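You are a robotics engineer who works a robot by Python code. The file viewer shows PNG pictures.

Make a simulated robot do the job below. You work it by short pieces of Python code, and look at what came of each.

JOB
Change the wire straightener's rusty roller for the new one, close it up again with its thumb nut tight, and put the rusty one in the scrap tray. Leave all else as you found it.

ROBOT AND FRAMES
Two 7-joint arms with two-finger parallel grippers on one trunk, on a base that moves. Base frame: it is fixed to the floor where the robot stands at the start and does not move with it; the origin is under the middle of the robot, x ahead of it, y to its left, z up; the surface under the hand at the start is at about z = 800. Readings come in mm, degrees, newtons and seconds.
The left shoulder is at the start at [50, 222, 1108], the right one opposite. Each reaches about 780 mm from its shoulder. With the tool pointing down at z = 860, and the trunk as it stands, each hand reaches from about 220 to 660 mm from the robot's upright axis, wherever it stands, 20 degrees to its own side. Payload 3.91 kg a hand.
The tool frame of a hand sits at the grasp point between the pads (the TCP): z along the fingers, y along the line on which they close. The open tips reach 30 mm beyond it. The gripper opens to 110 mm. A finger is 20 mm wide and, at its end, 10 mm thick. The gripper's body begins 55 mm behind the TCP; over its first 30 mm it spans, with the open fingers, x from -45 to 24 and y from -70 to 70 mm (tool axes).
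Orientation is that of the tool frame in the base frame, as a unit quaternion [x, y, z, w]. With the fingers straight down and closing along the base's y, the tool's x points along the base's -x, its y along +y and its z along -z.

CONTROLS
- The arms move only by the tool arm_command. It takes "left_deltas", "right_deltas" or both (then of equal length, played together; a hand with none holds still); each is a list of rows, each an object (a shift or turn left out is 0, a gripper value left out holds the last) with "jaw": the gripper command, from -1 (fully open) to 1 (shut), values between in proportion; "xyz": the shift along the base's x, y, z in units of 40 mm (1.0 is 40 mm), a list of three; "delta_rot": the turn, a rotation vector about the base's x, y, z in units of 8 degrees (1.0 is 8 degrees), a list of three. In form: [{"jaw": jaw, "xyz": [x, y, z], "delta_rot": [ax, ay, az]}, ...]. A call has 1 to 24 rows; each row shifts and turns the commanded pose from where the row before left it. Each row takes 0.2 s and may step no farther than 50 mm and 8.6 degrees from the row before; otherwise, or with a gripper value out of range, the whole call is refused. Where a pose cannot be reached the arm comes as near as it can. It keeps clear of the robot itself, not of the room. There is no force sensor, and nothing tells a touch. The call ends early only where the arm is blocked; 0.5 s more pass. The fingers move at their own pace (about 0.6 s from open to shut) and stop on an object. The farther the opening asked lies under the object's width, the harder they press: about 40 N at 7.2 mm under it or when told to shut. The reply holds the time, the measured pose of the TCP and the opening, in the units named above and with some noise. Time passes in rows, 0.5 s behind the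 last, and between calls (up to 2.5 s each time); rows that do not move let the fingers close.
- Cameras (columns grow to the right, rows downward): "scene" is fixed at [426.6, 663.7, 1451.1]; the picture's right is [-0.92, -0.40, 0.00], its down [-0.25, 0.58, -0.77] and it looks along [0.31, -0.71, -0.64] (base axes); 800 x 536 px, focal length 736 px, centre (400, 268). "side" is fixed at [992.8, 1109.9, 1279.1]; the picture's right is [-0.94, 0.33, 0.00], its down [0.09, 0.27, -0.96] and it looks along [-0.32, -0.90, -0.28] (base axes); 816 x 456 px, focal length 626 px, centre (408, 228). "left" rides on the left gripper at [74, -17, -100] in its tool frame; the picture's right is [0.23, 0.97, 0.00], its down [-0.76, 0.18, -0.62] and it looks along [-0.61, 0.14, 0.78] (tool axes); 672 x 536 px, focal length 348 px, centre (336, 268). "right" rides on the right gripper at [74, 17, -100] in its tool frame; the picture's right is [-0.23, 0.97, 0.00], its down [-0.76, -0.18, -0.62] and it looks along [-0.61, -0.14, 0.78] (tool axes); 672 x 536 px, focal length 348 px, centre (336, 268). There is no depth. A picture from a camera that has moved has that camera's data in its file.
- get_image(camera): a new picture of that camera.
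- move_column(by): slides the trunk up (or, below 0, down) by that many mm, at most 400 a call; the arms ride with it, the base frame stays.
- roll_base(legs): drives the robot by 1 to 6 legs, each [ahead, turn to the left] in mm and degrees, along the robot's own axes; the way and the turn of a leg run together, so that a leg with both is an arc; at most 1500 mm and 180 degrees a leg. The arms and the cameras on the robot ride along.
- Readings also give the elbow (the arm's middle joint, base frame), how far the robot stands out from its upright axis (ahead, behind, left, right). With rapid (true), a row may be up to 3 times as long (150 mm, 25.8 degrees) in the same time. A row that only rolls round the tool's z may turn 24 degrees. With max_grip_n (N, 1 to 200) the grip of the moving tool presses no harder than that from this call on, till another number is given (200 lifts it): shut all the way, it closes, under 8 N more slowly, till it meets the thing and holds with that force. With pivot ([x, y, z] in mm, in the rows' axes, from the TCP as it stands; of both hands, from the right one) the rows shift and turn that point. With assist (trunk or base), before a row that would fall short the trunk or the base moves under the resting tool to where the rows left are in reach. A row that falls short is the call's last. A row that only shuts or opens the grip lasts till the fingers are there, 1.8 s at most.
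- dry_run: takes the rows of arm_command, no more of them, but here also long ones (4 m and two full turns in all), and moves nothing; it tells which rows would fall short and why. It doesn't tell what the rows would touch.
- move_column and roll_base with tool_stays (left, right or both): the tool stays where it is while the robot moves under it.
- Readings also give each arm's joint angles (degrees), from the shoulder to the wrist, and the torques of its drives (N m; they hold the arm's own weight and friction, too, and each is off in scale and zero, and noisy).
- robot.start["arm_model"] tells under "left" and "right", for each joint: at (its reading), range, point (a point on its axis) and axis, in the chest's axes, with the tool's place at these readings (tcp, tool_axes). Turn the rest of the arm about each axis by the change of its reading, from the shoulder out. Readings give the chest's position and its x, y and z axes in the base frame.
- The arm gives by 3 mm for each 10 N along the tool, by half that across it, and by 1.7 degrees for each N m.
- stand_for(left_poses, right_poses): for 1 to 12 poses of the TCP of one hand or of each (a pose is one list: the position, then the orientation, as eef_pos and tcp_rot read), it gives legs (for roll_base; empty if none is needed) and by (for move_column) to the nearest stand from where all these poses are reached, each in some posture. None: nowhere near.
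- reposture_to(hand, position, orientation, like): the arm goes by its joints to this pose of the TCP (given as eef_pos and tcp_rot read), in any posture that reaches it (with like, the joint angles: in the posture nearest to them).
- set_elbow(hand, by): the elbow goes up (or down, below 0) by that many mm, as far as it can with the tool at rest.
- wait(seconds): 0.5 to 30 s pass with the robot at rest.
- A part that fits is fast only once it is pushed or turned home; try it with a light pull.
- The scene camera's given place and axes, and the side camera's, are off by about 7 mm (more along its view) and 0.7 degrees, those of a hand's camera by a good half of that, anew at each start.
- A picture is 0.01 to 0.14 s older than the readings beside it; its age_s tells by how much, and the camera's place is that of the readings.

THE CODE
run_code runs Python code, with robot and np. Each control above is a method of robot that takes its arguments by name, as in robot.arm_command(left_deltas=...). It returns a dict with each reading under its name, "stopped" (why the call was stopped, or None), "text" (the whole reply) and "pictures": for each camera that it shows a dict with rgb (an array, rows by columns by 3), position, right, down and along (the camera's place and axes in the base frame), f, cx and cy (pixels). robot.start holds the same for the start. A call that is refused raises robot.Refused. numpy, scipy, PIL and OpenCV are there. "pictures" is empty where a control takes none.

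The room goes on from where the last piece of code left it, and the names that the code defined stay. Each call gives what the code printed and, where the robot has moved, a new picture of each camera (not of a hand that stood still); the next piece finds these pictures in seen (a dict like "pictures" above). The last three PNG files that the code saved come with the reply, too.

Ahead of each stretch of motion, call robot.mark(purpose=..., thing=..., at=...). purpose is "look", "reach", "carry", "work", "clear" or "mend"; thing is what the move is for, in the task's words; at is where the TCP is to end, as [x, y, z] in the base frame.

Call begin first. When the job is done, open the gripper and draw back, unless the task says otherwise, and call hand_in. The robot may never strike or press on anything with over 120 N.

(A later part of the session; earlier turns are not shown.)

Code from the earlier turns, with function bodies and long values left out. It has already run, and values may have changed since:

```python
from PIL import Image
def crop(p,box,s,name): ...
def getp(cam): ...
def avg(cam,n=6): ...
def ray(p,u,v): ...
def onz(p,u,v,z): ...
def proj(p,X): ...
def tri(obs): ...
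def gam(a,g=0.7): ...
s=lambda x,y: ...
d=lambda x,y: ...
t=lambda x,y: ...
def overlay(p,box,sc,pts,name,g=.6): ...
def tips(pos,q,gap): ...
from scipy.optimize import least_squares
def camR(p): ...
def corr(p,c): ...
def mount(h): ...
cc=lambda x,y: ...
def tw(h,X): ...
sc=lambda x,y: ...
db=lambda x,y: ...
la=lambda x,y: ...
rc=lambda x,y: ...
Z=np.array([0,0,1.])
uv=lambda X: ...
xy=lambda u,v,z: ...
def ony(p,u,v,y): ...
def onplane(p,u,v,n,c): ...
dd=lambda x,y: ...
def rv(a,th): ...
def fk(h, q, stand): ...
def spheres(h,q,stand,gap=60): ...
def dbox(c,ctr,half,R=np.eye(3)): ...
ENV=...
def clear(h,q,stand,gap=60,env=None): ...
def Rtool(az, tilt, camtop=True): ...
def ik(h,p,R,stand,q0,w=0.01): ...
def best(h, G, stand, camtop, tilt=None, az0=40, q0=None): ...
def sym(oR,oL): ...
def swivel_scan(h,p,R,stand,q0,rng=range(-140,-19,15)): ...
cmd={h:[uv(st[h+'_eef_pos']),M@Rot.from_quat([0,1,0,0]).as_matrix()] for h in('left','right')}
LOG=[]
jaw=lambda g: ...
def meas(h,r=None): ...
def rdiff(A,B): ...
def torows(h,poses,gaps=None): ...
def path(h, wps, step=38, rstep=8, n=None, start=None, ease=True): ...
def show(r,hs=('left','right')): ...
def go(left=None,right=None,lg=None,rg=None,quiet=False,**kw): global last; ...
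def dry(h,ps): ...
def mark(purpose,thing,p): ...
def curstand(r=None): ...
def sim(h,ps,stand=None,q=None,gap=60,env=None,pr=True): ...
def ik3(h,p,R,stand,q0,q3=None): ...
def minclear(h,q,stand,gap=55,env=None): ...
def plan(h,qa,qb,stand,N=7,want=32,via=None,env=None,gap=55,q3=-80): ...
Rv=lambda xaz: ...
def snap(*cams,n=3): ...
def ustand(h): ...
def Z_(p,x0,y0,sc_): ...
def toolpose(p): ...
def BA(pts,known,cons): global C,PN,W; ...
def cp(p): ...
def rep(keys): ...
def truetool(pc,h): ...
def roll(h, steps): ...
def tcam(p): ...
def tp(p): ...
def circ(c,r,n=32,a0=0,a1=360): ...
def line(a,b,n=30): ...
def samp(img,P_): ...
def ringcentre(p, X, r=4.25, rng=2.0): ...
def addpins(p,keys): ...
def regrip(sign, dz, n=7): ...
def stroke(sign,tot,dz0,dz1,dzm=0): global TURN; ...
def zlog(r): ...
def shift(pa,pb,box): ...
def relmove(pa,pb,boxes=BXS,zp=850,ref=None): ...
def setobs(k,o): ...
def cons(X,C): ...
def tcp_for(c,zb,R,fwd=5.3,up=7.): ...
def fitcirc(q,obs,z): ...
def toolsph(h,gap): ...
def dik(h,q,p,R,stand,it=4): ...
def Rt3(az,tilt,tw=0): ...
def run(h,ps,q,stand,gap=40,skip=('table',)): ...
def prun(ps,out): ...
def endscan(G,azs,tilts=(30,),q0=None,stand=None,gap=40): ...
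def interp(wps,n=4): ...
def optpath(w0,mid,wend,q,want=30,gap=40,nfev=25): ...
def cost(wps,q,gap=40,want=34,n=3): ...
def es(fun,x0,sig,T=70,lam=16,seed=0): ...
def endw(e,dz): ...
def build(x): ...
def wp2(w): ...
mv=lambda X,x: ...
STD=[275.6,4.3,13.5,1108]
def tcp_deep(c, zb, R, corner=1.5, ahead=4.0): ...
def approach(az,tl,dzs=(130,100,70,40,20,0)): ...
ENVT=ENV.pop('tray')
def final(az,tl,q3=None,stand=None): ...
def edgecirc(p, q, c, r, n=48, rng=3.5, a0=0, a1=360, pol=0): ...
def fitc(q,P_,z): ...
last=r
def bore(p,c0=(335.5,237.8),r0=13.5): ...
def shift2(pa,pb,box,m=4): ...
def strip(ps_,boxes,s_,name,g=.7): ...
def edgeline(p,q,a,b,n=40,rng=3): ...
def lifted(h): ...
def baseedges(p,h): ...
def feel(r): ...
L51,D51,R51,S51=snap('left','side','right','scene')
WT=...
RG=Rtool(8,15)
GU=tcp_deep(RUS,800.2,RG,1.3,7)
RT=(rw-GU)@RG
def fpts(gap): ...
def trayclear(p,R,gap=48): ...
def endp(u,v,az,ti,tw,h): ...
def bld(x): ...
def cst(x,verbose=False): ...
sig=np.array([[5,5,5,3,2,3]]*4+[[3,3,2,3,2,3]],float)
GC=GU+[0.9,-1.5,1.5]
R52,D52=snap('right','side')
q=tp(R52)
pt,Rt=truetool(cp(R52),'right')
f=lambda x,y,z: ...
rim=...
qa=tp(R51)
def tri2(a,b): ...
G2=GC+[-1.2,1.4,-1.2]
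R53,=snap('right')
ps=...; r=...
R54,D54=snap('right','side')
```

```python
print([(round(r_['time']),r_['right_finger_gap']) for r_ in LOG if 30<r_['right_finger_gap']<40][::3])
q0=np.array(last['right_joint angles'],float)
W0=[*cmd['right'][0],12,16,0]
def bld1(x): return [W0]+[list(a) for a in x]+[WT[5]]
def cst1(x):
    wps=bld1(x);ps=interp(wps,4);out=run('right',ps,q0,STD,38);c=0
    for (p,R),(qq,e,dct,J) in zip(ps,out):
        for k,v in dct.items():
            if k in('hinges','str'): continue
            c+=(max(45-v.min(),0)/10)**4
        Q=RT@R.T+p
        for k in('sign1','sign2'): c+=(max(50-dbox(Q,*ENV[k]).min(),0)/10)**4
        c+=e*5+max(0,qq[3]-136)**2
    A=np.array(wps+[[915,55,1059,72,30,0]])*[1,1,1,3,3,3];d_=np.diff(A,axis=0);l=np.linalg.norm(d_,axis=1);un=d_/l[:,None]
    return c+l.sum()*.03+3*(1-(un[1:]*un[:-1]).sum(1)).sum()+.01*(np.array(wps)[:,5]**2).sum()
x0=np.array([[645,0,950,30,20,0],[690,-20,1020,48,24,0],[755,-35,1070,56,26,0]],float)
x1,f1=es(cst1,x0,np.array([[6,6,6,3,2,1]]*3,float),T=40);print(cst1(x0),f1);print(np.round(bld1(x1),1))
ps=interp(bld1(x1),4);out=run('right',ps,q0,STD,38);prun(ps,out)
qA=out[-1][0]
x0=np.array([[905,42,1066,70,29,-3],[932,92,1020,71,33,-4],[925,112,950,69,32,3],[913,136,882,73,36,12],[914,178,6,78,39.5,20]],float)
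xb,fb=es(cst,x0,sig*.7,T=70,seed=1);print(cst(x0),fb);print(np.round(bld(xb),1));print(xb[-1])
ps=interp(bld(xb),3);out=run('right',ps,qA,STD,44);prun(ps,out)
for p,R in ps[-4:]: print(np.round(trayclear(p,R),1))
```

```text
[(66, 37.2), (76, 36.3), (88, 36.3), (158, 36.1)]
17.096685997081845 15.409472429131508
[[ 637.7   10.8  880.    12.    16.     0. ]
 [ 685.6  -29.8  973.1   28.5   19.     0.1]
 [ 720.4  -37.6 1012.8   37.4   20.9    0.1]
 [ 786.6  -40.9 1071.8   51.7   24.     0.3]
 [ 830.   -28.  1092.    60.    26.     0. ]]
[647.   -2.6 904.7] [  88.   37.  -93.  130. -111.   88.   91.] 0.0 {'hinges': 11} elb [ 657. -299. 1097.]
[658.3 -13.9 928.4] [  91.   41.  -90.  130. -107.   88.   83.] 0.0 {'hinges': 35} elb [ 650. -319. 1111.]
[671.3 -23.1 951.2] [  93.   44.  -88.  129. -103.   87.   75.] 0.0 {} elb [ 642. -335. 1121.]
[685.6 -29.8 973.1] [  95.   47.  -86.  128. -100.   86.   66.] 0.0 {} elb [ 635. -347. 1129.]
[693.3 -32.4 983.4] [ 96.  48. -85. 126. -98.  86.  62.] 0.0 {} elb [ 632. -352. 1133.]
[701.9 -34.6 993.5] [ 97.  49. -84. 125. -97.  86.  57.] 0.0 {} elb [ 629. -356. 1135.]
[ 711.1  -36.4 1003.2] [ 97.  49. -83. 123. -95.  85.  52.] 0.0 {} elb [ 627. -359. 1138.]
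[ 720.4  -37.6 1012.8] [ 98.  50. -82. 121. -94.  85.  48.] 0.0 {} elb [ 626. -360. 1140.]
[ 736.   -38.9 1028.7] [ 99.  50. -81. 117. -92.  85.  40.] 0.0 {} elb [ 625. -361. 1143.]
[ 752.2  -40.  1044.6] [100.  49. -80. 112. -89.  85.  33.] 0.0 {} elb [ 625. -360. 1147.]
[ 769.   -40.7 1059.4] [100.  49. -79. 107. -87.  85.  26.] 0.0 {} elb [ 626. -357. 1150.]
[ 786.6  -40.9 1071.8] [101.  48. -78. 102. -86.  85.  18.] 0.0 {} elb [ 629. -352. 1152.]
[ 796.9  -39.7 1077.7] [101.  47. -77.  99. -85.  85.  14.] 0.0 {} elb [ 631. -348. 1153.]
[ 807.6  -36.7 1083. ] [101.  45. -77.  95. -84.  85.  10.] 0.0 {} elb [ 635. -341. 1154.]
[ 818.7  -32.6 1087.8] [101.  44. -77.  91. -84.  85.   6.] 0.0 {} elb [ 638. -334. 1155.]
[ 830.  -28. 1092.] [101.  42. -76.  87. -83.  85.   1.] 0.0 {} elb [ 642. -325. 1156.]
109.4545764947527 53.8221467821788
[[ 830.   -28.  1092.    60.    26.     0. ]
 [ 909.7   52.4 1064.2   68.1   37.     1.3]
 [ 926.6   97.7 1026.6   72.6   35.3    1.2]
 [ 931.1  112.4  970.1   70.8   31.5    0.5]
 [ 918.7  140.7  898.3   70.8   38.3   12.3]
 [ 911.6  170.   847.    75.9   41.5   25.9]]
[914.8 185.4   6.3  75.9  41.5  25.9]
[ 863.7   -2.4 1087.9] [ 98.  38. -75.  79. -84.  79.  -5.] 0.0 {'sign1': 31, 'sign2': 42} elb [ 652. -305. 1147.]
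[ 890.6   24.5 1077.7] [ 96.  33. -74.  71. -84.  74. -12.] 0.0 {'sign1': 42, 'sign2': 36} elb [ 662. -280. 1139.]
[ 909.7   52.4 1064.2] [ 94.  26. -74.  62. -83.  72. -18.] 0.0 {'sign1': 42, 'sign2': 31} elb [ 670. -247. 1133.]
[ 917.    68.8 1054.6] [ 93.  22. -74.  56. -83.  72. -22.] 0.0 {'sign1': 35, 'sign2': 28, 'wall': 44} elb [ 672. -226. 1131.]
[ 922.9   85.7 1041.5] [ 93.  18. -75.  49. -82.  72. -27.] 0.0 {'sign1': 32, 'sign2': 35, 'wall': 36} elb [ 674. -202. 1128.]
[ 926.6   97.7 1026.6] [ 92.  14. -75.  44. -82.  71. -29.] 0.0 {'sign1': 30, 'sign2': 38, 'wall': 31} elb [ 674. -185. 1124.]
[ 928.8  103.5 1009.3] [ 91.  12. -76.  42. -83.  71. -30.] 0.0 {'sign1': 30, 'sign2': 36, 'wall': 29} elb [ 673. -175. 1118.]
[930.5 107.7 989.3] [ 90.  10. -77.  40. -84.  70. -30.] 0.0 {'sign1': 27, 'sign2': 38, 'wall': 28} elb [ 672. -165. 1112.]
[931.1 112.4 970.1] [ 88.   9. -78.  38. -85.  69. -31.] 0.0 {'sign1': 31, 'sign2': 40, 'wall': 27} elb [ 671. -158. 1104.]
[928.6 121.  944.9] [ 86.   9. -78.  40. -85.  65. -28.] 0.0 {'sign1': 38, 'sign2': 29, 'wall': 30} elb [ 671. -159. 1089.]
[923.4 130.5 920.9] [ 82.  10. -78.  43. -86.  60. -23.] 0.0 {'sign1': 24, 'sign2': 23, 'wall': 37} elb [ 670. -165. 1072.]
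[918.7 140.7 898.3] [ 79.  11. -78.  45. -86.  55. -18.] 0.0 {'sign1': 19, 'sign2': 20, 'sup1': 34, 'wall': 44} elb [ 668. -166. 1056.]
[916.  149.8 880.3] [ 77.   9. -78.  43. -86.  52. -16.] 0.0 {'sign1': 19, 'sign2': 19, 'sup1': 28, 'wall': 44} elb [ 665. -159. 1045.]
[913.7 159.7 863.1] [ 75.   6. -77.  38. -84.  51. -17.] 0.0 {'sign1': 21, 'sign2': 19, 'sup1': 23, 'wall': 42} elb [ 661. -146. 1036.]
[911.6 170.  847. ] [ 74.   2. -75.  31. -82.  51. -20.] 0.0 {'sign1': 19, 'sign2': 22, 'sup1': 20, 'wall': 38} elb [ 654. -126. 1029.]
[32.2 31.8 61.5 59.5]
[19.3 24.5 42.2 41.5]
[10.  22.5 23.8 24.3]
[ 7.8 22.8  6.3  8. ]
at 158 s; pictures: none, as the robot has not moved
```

```python
WR=[[685.6,-29.8,973,28.5,19,0],[720,-37.6,1013,37.4,21,0],[786.6,-41,1072,52,24,0],[832,-31,1093,60,27,0],[908,48,1067,69,32,-2],[926,92,1030,72,34,-2]]
ps=path('right',[wp2(w) for w in WR],step=23,rstep=6)
print(len(ps),dry('right',ps));out=run('right',ps,q0,STD,38);prun(ps,out)
mn=min(v.min() for o in out for k,v in o[2].items() if k not in('hinges','str'));print(mn)
if len(ps)<=24 and mn>26 and str(dry('right',ps)).startswith('every'):
    r=go(right=ps,rg=0)
    R55,D55,S55,L55=snap('right','side','scene','left')
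    crop(gam(R55['rgb'],.7),(0,0,672,400),2,'b.png')
```

```text
22 every row is in reach
[641.1   5.2 890. ] [  86.   34.  -94.  129. -113.   89.   95.] 0.0 {'sign1': 41, 'hinges': -4} elb [ 661. -287. 1088.]
[649.2  -5.2 909.5] [  88.   38.  -92.  130. -110.   88.   89.] 0.0 {'hinges': 16} elb [ 656. -304. 1100.]
[658.6 -14.2 928.6] [  91.   41.  -90.  130. -107.   87.   83.] 0.0 {'hinges': 35} elb [ 649. -320. 1110.]
[669.1 -21.7 947.2] [  93.   44.  -88.  130. -104.   87.   76.] 0.0 {} elb [ 643. -333. 1119.]
[680.6 -27.7 965.4] [  95.   46.  -87.  128. -101.   86.   69.] 0.0 {} elb [ 637. -344. 1127.]
[693.1 -32.3 983.2] [ 96.  48. -85. 126. -98.  86.  62.] 0.0 {} elb [ 632. -352. 1133.]
[ 708.   -35.9 1000.4] [ 97.  49. -83. 123. -96.  85.  54.] 0.0 {} elb [ 627. -358. 1137.]
[ 723.7  -37.9 1016.8] [ 98.  50. -82. 120. -93.  85.  46.] 0.0 {} elb [ 625. -361. 1141.]
[ 739.8  -39.2 1033.2] [ 99.  50. -81. 116. -91.  85.  38.] 0.0 {} elb [ 624. -361. 1144.]
[ 756.7  -40.3 1049.2] [100.  49. -79. 111. -89.  85.  30.] 0.0 {} elb [ 625. -360. 1148.]
[ 774.3  -40.9 1063.7] [101.  48. -78. 106. -87.  85.  23.] 0.0 {} elb [ 627. -356. 1151.]
[ 793.   -40.7 1075.9] [101.  47. -77. 100. -85.  85.  15.] 0.0 {} elb [ 630. -350. 1153.]
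[ 814.   -36.7 1087.9] [101.  45. -77.  93. -84.  85.   7.] 0.0 {} elb [ 635. -340. 1155.]
[ 833.6  -30.4 1093. ] [100.  42. -76.  87. -83.  84.   0.] 0.0 {} elb [ 641. -328. 1155.]
[ 851.5  -19.9 1091.3] [100.  39. -76.  81. -83.  83.  -5.] 0.0 {'sign1': 42} elb [ 648. -314. 1154.]
[ 869.    -4.4 1087.1] [ 99.  36. -76.  75. -83.  82. -10.] 0.0 {'sign1': 39, 'sign2': 40} elb [ 655. -295. 1152.]
[ 885.1   14.  1081. ] [ 98.  31. -76.  69. -83.  80. -14.] 0.0 {'sign1': 45, 'sign2': 37} elb [ 662. -274. 1149.]
[ 898.8   33.  1073.8] [ 97.  27. -76.  62. -83.  79. -19.] 0.0 {'sign2': 40} elb [ 667. -252. 1146.]
[ 909.3   50.4 1065.8] [ 96.  23. -76.  57. -83.  77. -24.] 0.0 {'sign2': 39} elb [ 671. -232. 1143.]
[ 917.5   66.9 1054. ] [ 95.  20. -76.  52. -83.  76. -27.] 0.0 {'sign1': 37, 'sign2': 34, 'wall': 41} elb [ 673. -213. 1138.]
[ 923.8   83.6 1038.5] [ 94.  16. -75.  47. -83.  74. -30.] 0.0 {'sign1': 31, 'sign2': 35, 'wall': 34} elb [ 673. -195. 1131.]
[ 926.   92. 1030.] [ 93.  15. -75.  45. -83.  73. -32.] 0.0 {'sign1': 30, 'sign2': 38, 'wall': 32} elb [ 673. -187. 1127.]
29.765653438351627
t 163.2 stopped None chest [263.0, -80.0, 1108.9]
right pos [ 925.4   90.9 1028.9] err [-0.6 -1.1 -1.1] roterr [0.01, -0.04, -0.04] gap 36.1 q [92.3, 14.5, -74.1, 44.6, -83.7, 73.4, -31.9] tq [17.5, -0.4, 5.31, 0.58, 0.38, -0.63, 0.05] elbow [ 672.9 -187.8 1124.1]
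at 163 s; pictures: scene, right, side, b.png
```

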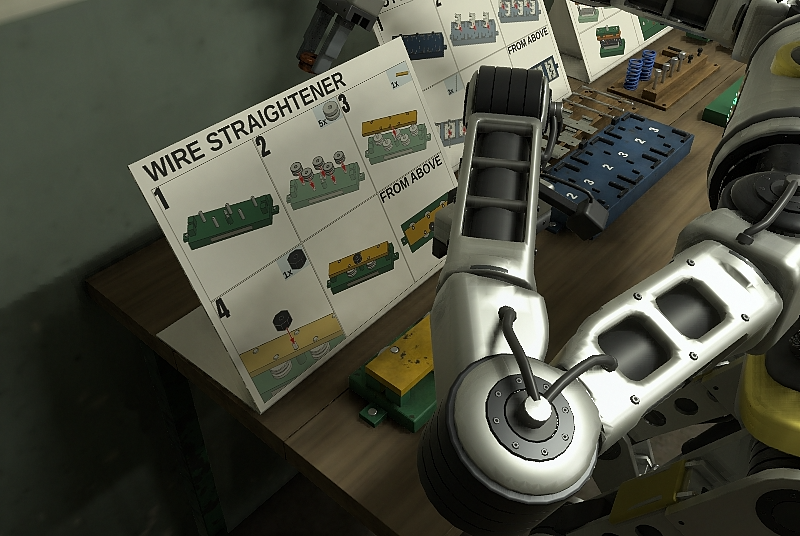

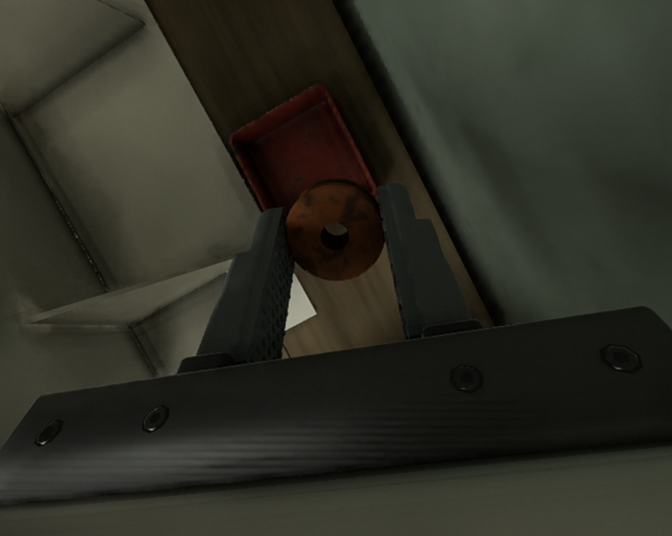

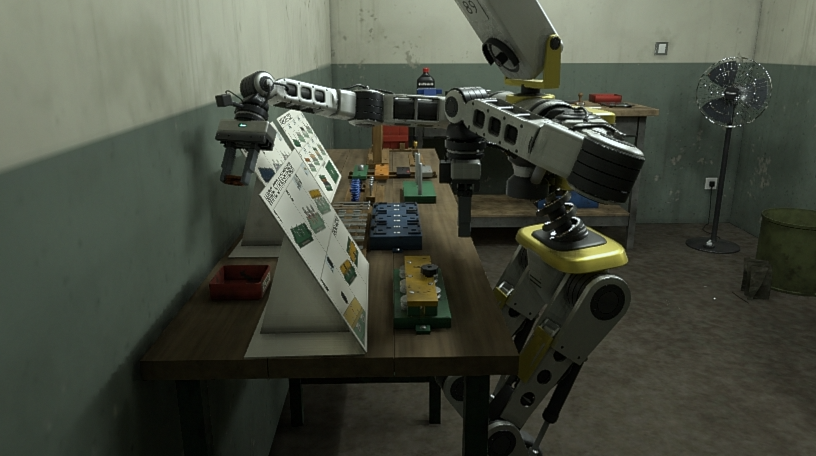

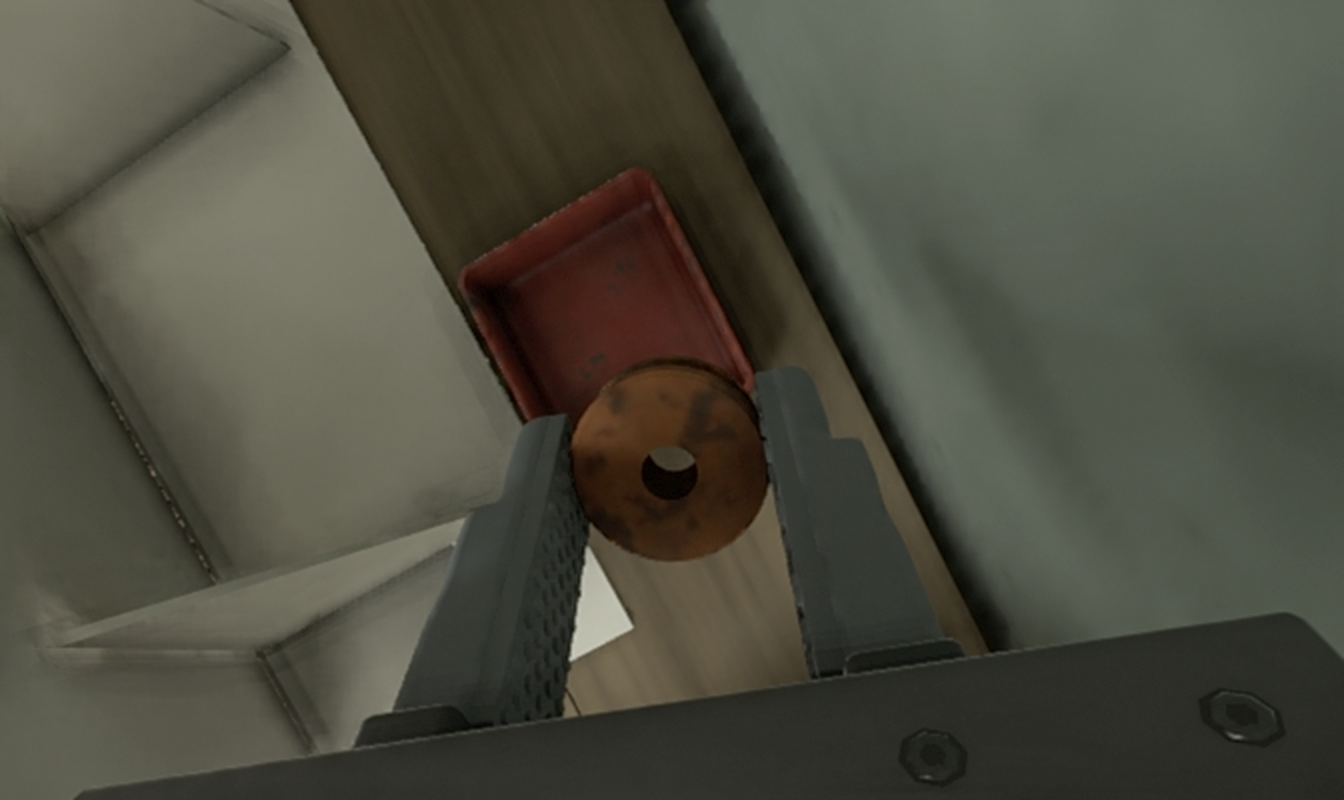

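```python
from PIL import ImageDraw
def overlay(p,boxes,name,s=2,g=.6,box=None):
    q=tp(p);im=Image.fromarray(gam(p['rgb'],g));im=im.resize((im.width*s,im.height*s),Image.BICUBIC);d=ImageDraw.Draw(im)
    for c,h,R in boxes:
        V=np.array([[i,j,k] for i in(-1,1) for j in(-1,1) for k in(-1,1)])
        for a in range(8):
            for b in range(a+1,8):
                if np.abs(V[a]-V[b]).sum()==2:
                    X=c+((V[a]+(V[b]-V[a])*np.linspace(0,1,40)[:,None])*h)@R.T
                    X=X[(X-q['position'])@q['along']>20]
                    if len(X)>1:
                        P=(proj(q,X)+.5)*s;d.line([tuple(x) for x in P],fill=(0,255,255),width=1)
    if box: im=im.crop([b*s for b in box])
    im.save(name)
overlay(R55,[ENVT,ENV['sign1'],ENV['sup1']],'a.png')
overlay(S55,[ENV['sign1'],ENV['sign2']],'c.png',s=3,box=(250,0,620,260))
q0=np.array(last['right_joint angles'],float);qA=q0;STD[3]=1108.5
def bld(x):
    return [WR[-1]]+[list(a) for a in x[:-1]]+[endp(x[-1,0],x[-1,1],x[-1,3],x[-1,4],x[-1,5],x[-1,2])]
x0=np.array([[930,112,968,70,32,0],[918,130,905,72,36,10],[913,148,872,75,39,17],[914,180,6,78,40,21]],float)
xb,fb=es(cst,x0,np.array([[4,4,4,3,2,3]]*3+[[3,3,1.5,3,2,3]],float),T=80,seed=2);print(cst(x0),fb);print(np.round(bld(xb),1));print(xb[-1])
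ps=interp(bld(xb),3);out=run('right',ps,qA,STD,44);prun(ps,out)
for p,R in ps[-6:]: print(np.round(trayclear(p,R),1))
```

```text
128.33750980120885 49.724800393108794
[[ 926.    92.  1030.    72.    34.    -2. ]
 [ 925.4  118.2  981.3   76.2   31.5    1.3]
 [ 918.9  126.3  951.1   74.2   34.9    4.4]
 [ 914.6  166.2  878.9   72.9   44.5   20.1]
 [ 912.2  178.3  845.7   74.7   45.4   31.2]]
[916.  194.9   3.8  74.7  45.4  31.2]
[ 925.9  102.6 1013.9] [ 92.  11. -75.  39. -83.  74. -35.] 0.0 {'sign1': 30, 'sign2': 39, 'wall': 30} elb [ 672. -167. 1123.]
[925.7 111.4 997.7] [ 91.   8. -75.  36. -83.  74. -37.] 0.0 {'sign1': 27, 'sign2': 42, 'wall': 29} elb [ 671. -154. 1117.]
[925.4 118.2 981.3] [ 89.   7. -75.  34. -84.  72. -37.] 0.0 {'sign1': 26, 'wall': 29} elb [ 670. -147. 1110.]
[923.8 121.1 971.1] [ 88.   8. -75.  36. -84.  70. -35.] 0.0 {'sign1': 27, 'sign2': 44, 'wall': 31} elb [ 670. -151. 1103.]
[921.  123.5 960.9] [ 86.  10. -76.  41. -85.  68. -31.] 0.0 {'sign1': 29, 'sign2': 37, 'wall': 35} elb [ 671. -161. 1094.]
[918.9 126.3 951.1] [ 85.  11. -76.  43. -85.  65. -28.] 0.0 {'sign1': 31, 'sign2': 32, 'wall': 38} elb [ 672. -167. 1086.]
[917.  138.5 925.8] [ 81.  11. -75.  45. -86.  59. -24.] 0.0 {'sign1': 23, 'sign2': 24, 'sup1': 41, 'wall': 42} elb [ 670. -169. 1066.]
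[915.9 153.5 902.1] [ 77.  10. -75.  45. -86.  53. -20.] 0.0 {'sign1': 18, 'sign2': 20, 'sup1': 32} elb [ 666. -164. 1049.]
[914.6 166.2 878.9] [ 74.   8. -74.  42. -85.  49. -17.] 0.0 {'sign1': 19, 'sign2': 20, 'sup1': 26, 'wall': 45} elb [ 661. -154. 1034.]
[913.9 170.8 867.7] [ 73.   6. -74.  40. -85.  48. -16.] 0.0 {'sign1': 21, 'sign2': 21, 'sup1': 24, 'wall': 42} elb [ 659. -147. 1029.]
[913.  174.8 856.6] [ 72.   5. -73.  37. -84.  48. -16.] 0.0 {'sign1': 20, 'sign2': 21, 'sup1': 23, 'wall': 39} elb [ 656. -139. 1024.]
[912.2 178.3 845.7] [ 72.   3. -72.  33. -82.  47. -16.] 0.0 {'sign1': 21, 'sign2': 21, 'sup1': 22, 'wall': 36} elb [ 652. -129. 1020.]
[60.5 57.7 90.2 87.1]
[37.5 43.1 65.1 63.4]
[19.8 27.8 40.3 40.4]
[13.3 23.5 28.  29. ]
[ 8.7 18.9 15.8 17.9]
[ 8.7 13.6  3.8  7. ]
at 163 s; pictures: a.png, c.png
```

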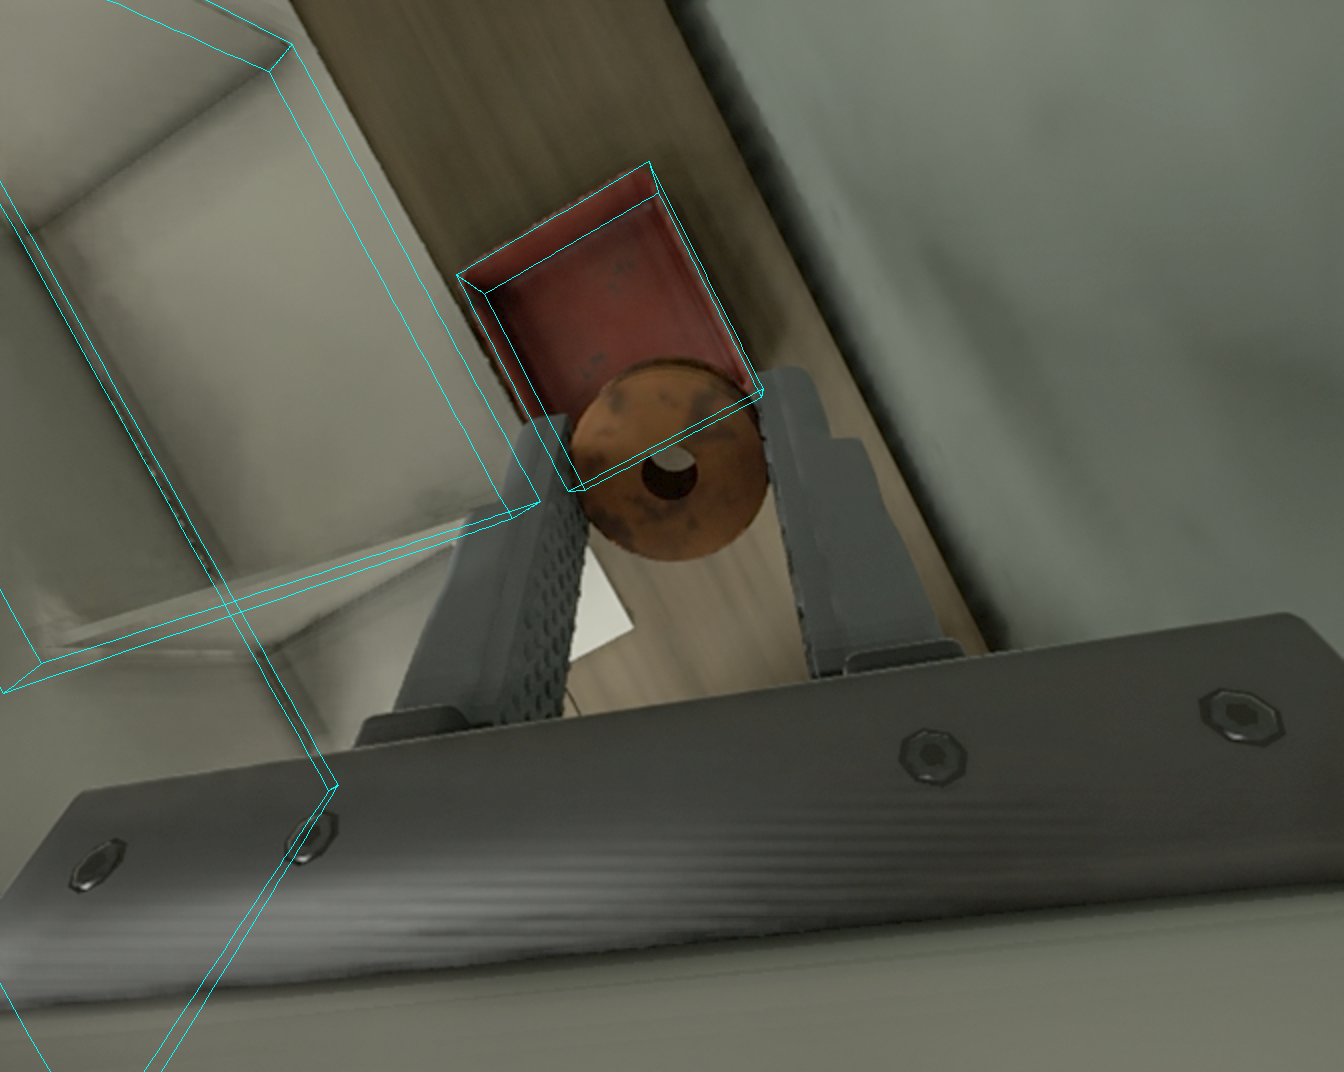

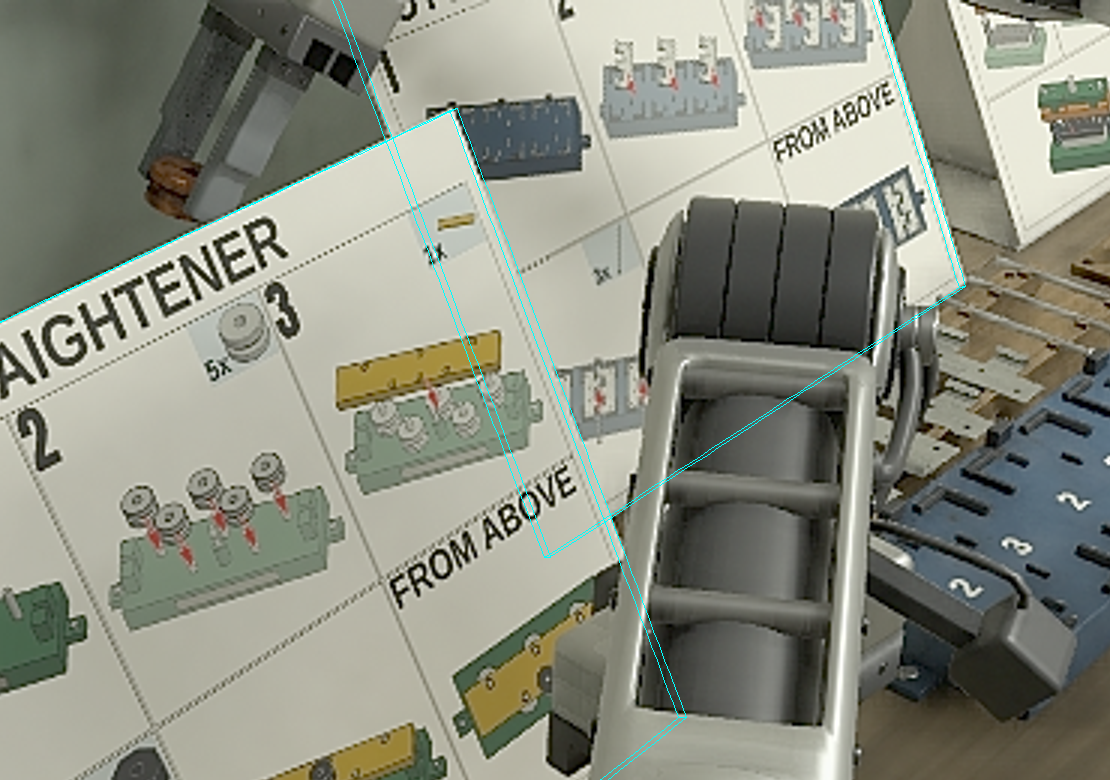

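```python
WE=endp(915,187,76,42,25,4.5);print(np.round(WE,1))
WD=[[926,113,985,74,32,0],[920.5,124,945,73,34,4],[915,148,893,74,39.5,15],WE]
ps=interp([WR[-1]]+WD,4);out=run('right',ps,qA,STD,40);prun(ps,out)
for p,R in ps[-6:]: print(np.round(trayclear(p,R),1))
ps=path('right',[wp2(w) for w in WD[:3]],step=18,rstep=4)
out=run('right',ps,qA,STD,40);mn=min(v.min() for o in out for k,v in o[2].items());print(len(ps),mn,dry('right',ps))
if mn>16 and str(dry('right',ps)).startswith('every'):
    r=go(right=ps,rg=0);print('pred',out[-1][0])
    R56,D56,S56=snap('right','side','scene')
    overlay(R56,[ENVT],'a.png',box=(100,0,600,400))
    crop(gam(D56['rgb'],.7),(170,100,420,330),5,'b.png')
```

```text
[911.8 171.5 844.9  76.   42.   25. ]
[ 926.    98.1 1018.9] [ 92.  13. -75.  42. -84.  73. -33.] 0.0 {'sign1': 29, 'sign2': 37, 'wall': 31} elb [ 673. -177. 1123.]
[ 926.   103.7 1007.6] [ 91.  11. -75.  41. -84.  73. -34.] 0.0 {'sign1': 29, 'sign2': 38, 'wall': 30} elb [ 673. -169. 1119.]
[926.  108.7 996.4] [ 90.  10. -75.  39. -84.  72. -34.] 0.0 {'sign1': 25, 'sign2': 40, 'wall': 30} elb [ 672. -163. 1114.]
[926. 113. 985.] [ 89.   9. -75.  38. -84.  71. -34.] 0.0 {'sign1': 25, 'sign2': 42, 'wall': 30} elb [ 672. -159. 1109.]
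[925.3 116.  974.9] [ 88.   9. -76.  39. -85.  70. -33.] 0.0 {'sign1': 26, 'sign2': 43, 'wall': 31} elb [ 671. -158. 1104.]
[923.8 118.6 964.6] [ 87.  10. -76.  40. -85.  68. -31.] 0.0 {'sign1': 29, 'sign2': 40, 'wall': 33} elb [ 672. -161. 1097.]
[922.  121.1 954.6] [ 86.  10. -76.  42. -86.  66. -29.] 0.0 {'sign1': 32, 'sign2': 35, 'wall': 35} elb [ 672. -164. 1091.]
[920.5 124.  945. ] [ 84.  11. -76.  43. -86.  65. -27.] 0.0 {'sign1': 35, 'sign2': 31, 'wall': 37} elb [ 671. -166. 1084.]
[918.9 129.4 931.3] [ 83.  11. -76.  44. -86.  62. -25.] 0.0 {'sign1': 27, 'sign2': 27, 'wall': 39} elb [ 671. -166. 1075.]
[917.4 135.4 918.4] [ 81.  11. -76.  44. -86.  60. -23.] 0.0 {'sign1': 22, 'sign2': 23, 'sup1': 41, 'wall': 41} elb [ 669. -166. 1066.]
[916.1 141.7 905.8] [ 79.  10. -76.  44. -86.  57. -22.] 0.0 {'sign1': 20, 'sign2': 20, 'sup1': 35, 'wall': 43} elb [ 668. -164. 1057.]
[915. 148. 893.] [ 78.   9. -75.  42. -86.  55. -21.] 0.0 {'sign1': 20, 'sign2': 18, 'sup1': 30} elb [ 666. -160. 1049.]
[914.1 153.7 881.1] [ 76.   8. -75.  41. -85.  54. -20.] 0.0 {'sign1': 21, 'sign2': 17, 'sup1': 27, 'wall': 44} elb [ 663. -154. 1043.]
[913.2 159.6 869.1] [ 75.   6. -75.  38. -85.  53. -20.] 0.0 {'sign1': 22, 'sign2': 18, 'sup1': 24, 'wall': 43} elb [ 661. -146. 1037.]
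[912.4 165.5 857. ] [ 74.   4. -74.  35. -84.  52. -21.] 0.0 {'sign1': 21, 'sign2': 19, 'sup1': 21, 'wall': 41} elb [ 657. -137. 1031.]
[911.8 171.5 844.9] [ 73.   2. -73.  30. -83.  51. -23.] 0.0 {'sign1': 19, 'sign2': 21, 'sup1': 19, 'wall': 39} elb [ 653. -124. 1027.]
[40.2 39.2 69.1 67.1]
[29.5 31.5 55.4 54.3]
[21.3 29.1 42.8 42.4]
[14.9 24.8 30.1 30.3]
[ 9.  24.  17.3 18.1]
[ 6.9 21.2  4.5  6. ]
10 17.940767985931387 every row is in reach
t 165.7 stopped None chest [263.0, -80.0, 1108.9]
right pos [914.4 148.  892.2] err [-0.6  0.  -0.8] roterr [-0.24, -0.17, 0.01] gap 36.1 q [77.6, 8.9, -75.5, 42.1, -85.8, 55.3, -20.9] tq [17.53, -1.27, 5.25, 1.28, 0.42, -0.62, 0.04] elbow [ 667.2 -159.  1048.6]
pred [ 77.6   9.1 -75.4  42.4 -85.7  55.4 -20.7]
at 166 s; pictures: scene, right, side, a.png, b.png
```

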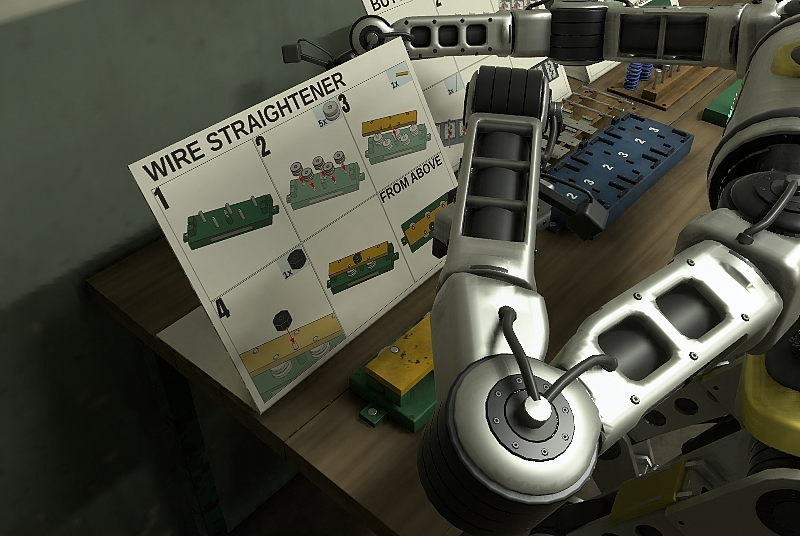

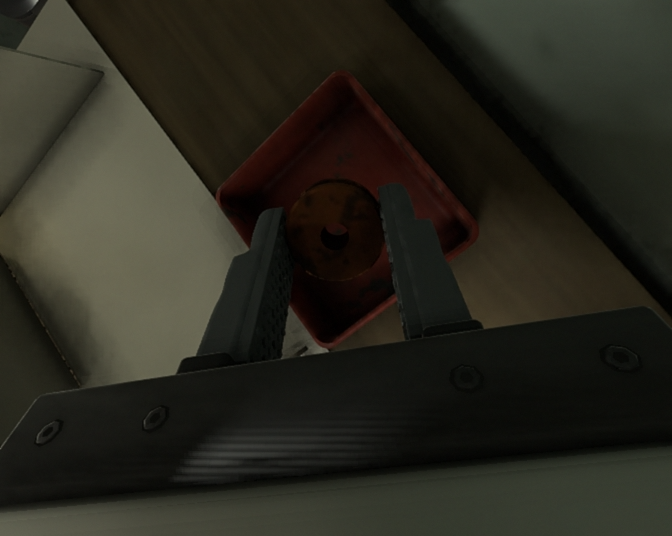

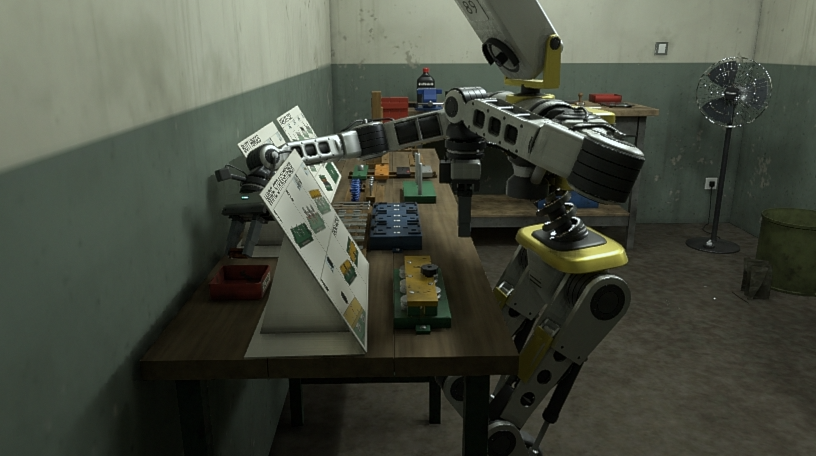

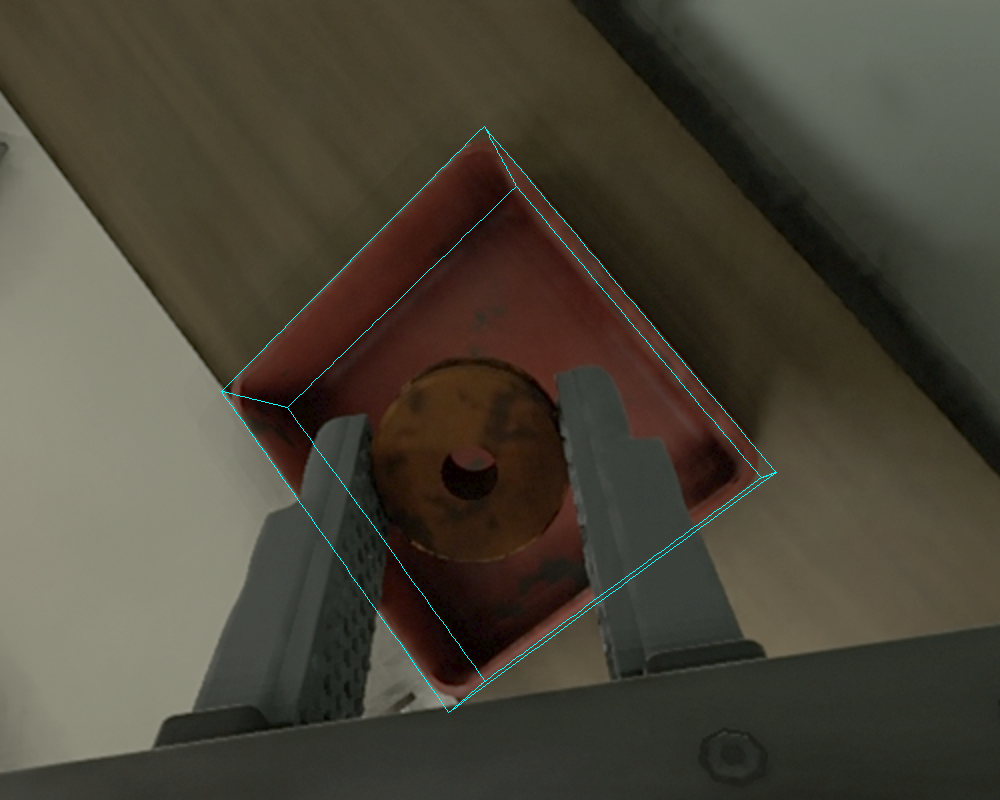

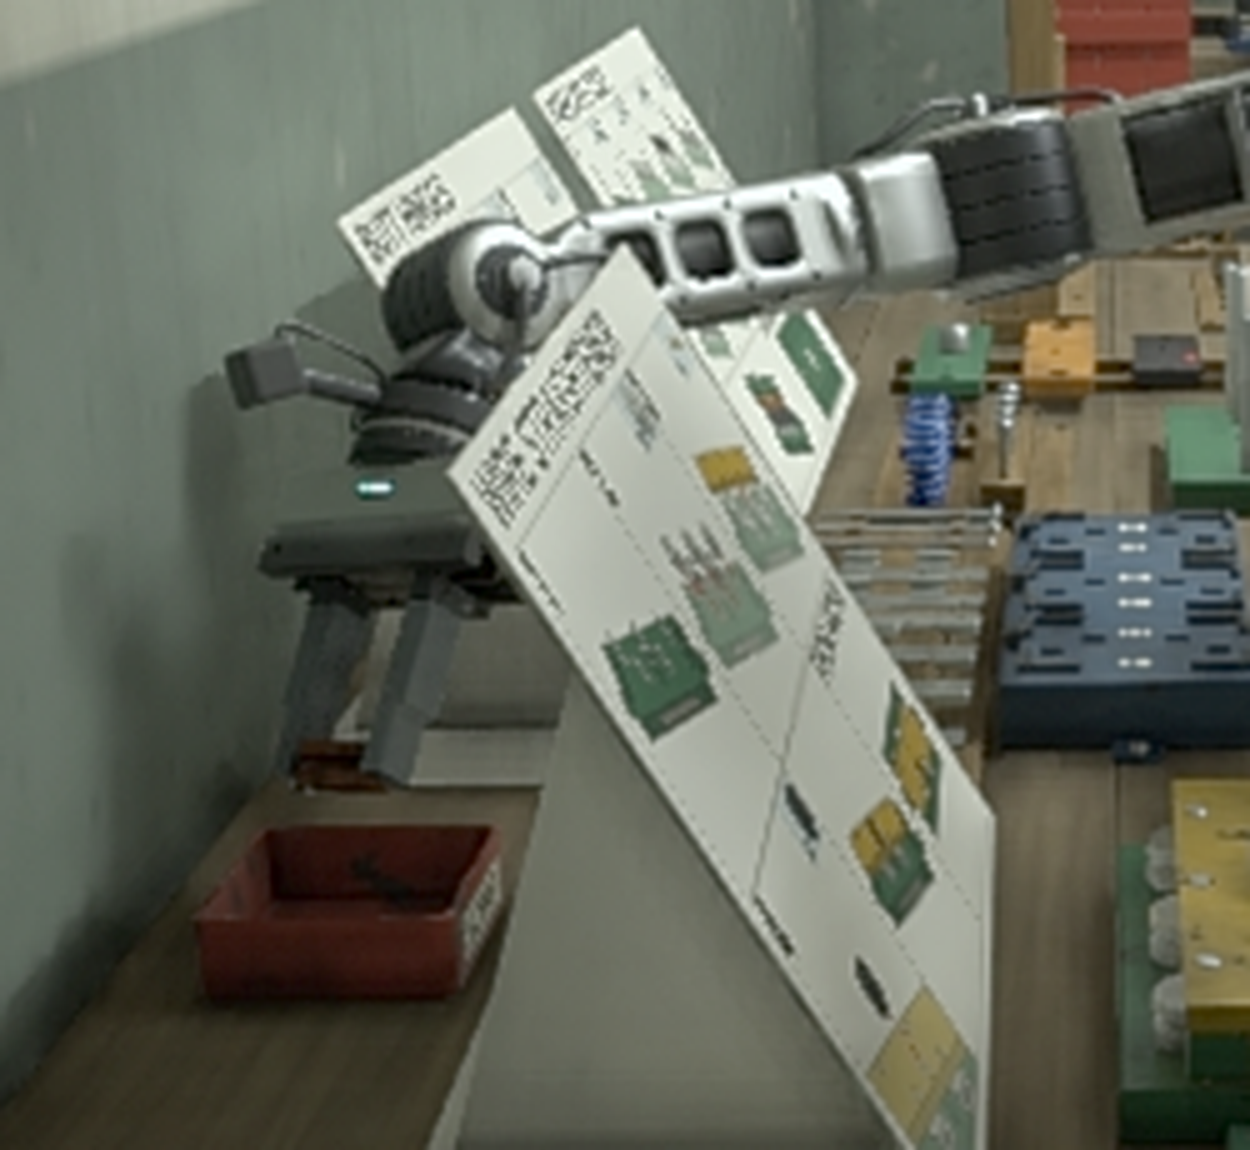

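```python
WE2=list(WE);WE2[2]+=0.8
ps=path('right',[wp2(WE2)],step=14,rstep=3.5)
qn=np.array(last['right_joint angles'],float)
out=run('right',ps,qn,STD,40);prun(ps,out);print(dry('right',ps))
r=go(right=ps,rg=0)
R57,D57,S57=snap('right','side','scene')
overlay(R57,[ENVT],'a.png',box=(80,0,620,420))
crop(gam(D57['rgb'],.7),(170,100,420,330),5,'b.png')
print(shift(S51,S57,(340,40,420,110)),shift(D51,D57,(240,135,280,165)))
```

```text
[914.6 150.9 887.1] [ 77.   8. -75.  41. -85.  55. -21.] 0.0 {'sign1': 20, 'sign2': 18, 'sup1': 29, 'wall': 45} elb [ 665. -156. 1046.]
[913.8 156.8 875.3] [ 76.   7. -75.  39. -85.  54. -21.] 0.0 {'sign1': 21, 'sign2': 18, 'sup1': 26, 'wall': 43} elb [ 662. -148. 1040.]
[913.  162.7 863.4] [ 75.   5. -74.  36. -84.  53. -21.] 0.0 {'sign1': 21, 'sign2': 19, 'sup1': 23, 'wall': 41} elb [ 659. -140. 1035.]
[912.2 168.6 851.6] [ 74.   3. -74.  32. -83.  52. -22.] 0.0 {'sign1': 20, 'sign2': 21, 'sup1': 21, 'wall': 40} elb [ 655. -130. 1030.]
[911.8 171.5 845.7] [ 73.   2. -73.  30. -83.  51. -22.] 0.0 {'sign1': 19, 'sign2': 22, 'sup1': 19, 'wall': 39} elb [ 653. -124. 1027.]
every row is in reach
t 167.0 stopped None chest [263.0, -80.0, 1108.9]
right pos [910.8 170.7 844.5] err [-0.9 -0.8 -1.2] roterr [-0.11, -0.17, -0.02] gap 36.1 q [73.1, 2.0, -73.2, 30.5, -82.9, 50.9, -22.3] tq [17.01, -0.76, 3.74, 1.88, 0.33, -0.74, 0.11] elbow [ 650.4 -123.6 1027.6]
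[-0.1 -0.   0.9] [-0.  0.  1.]
at 167 s; pictures: scene, right, side, a.png, b.png
```

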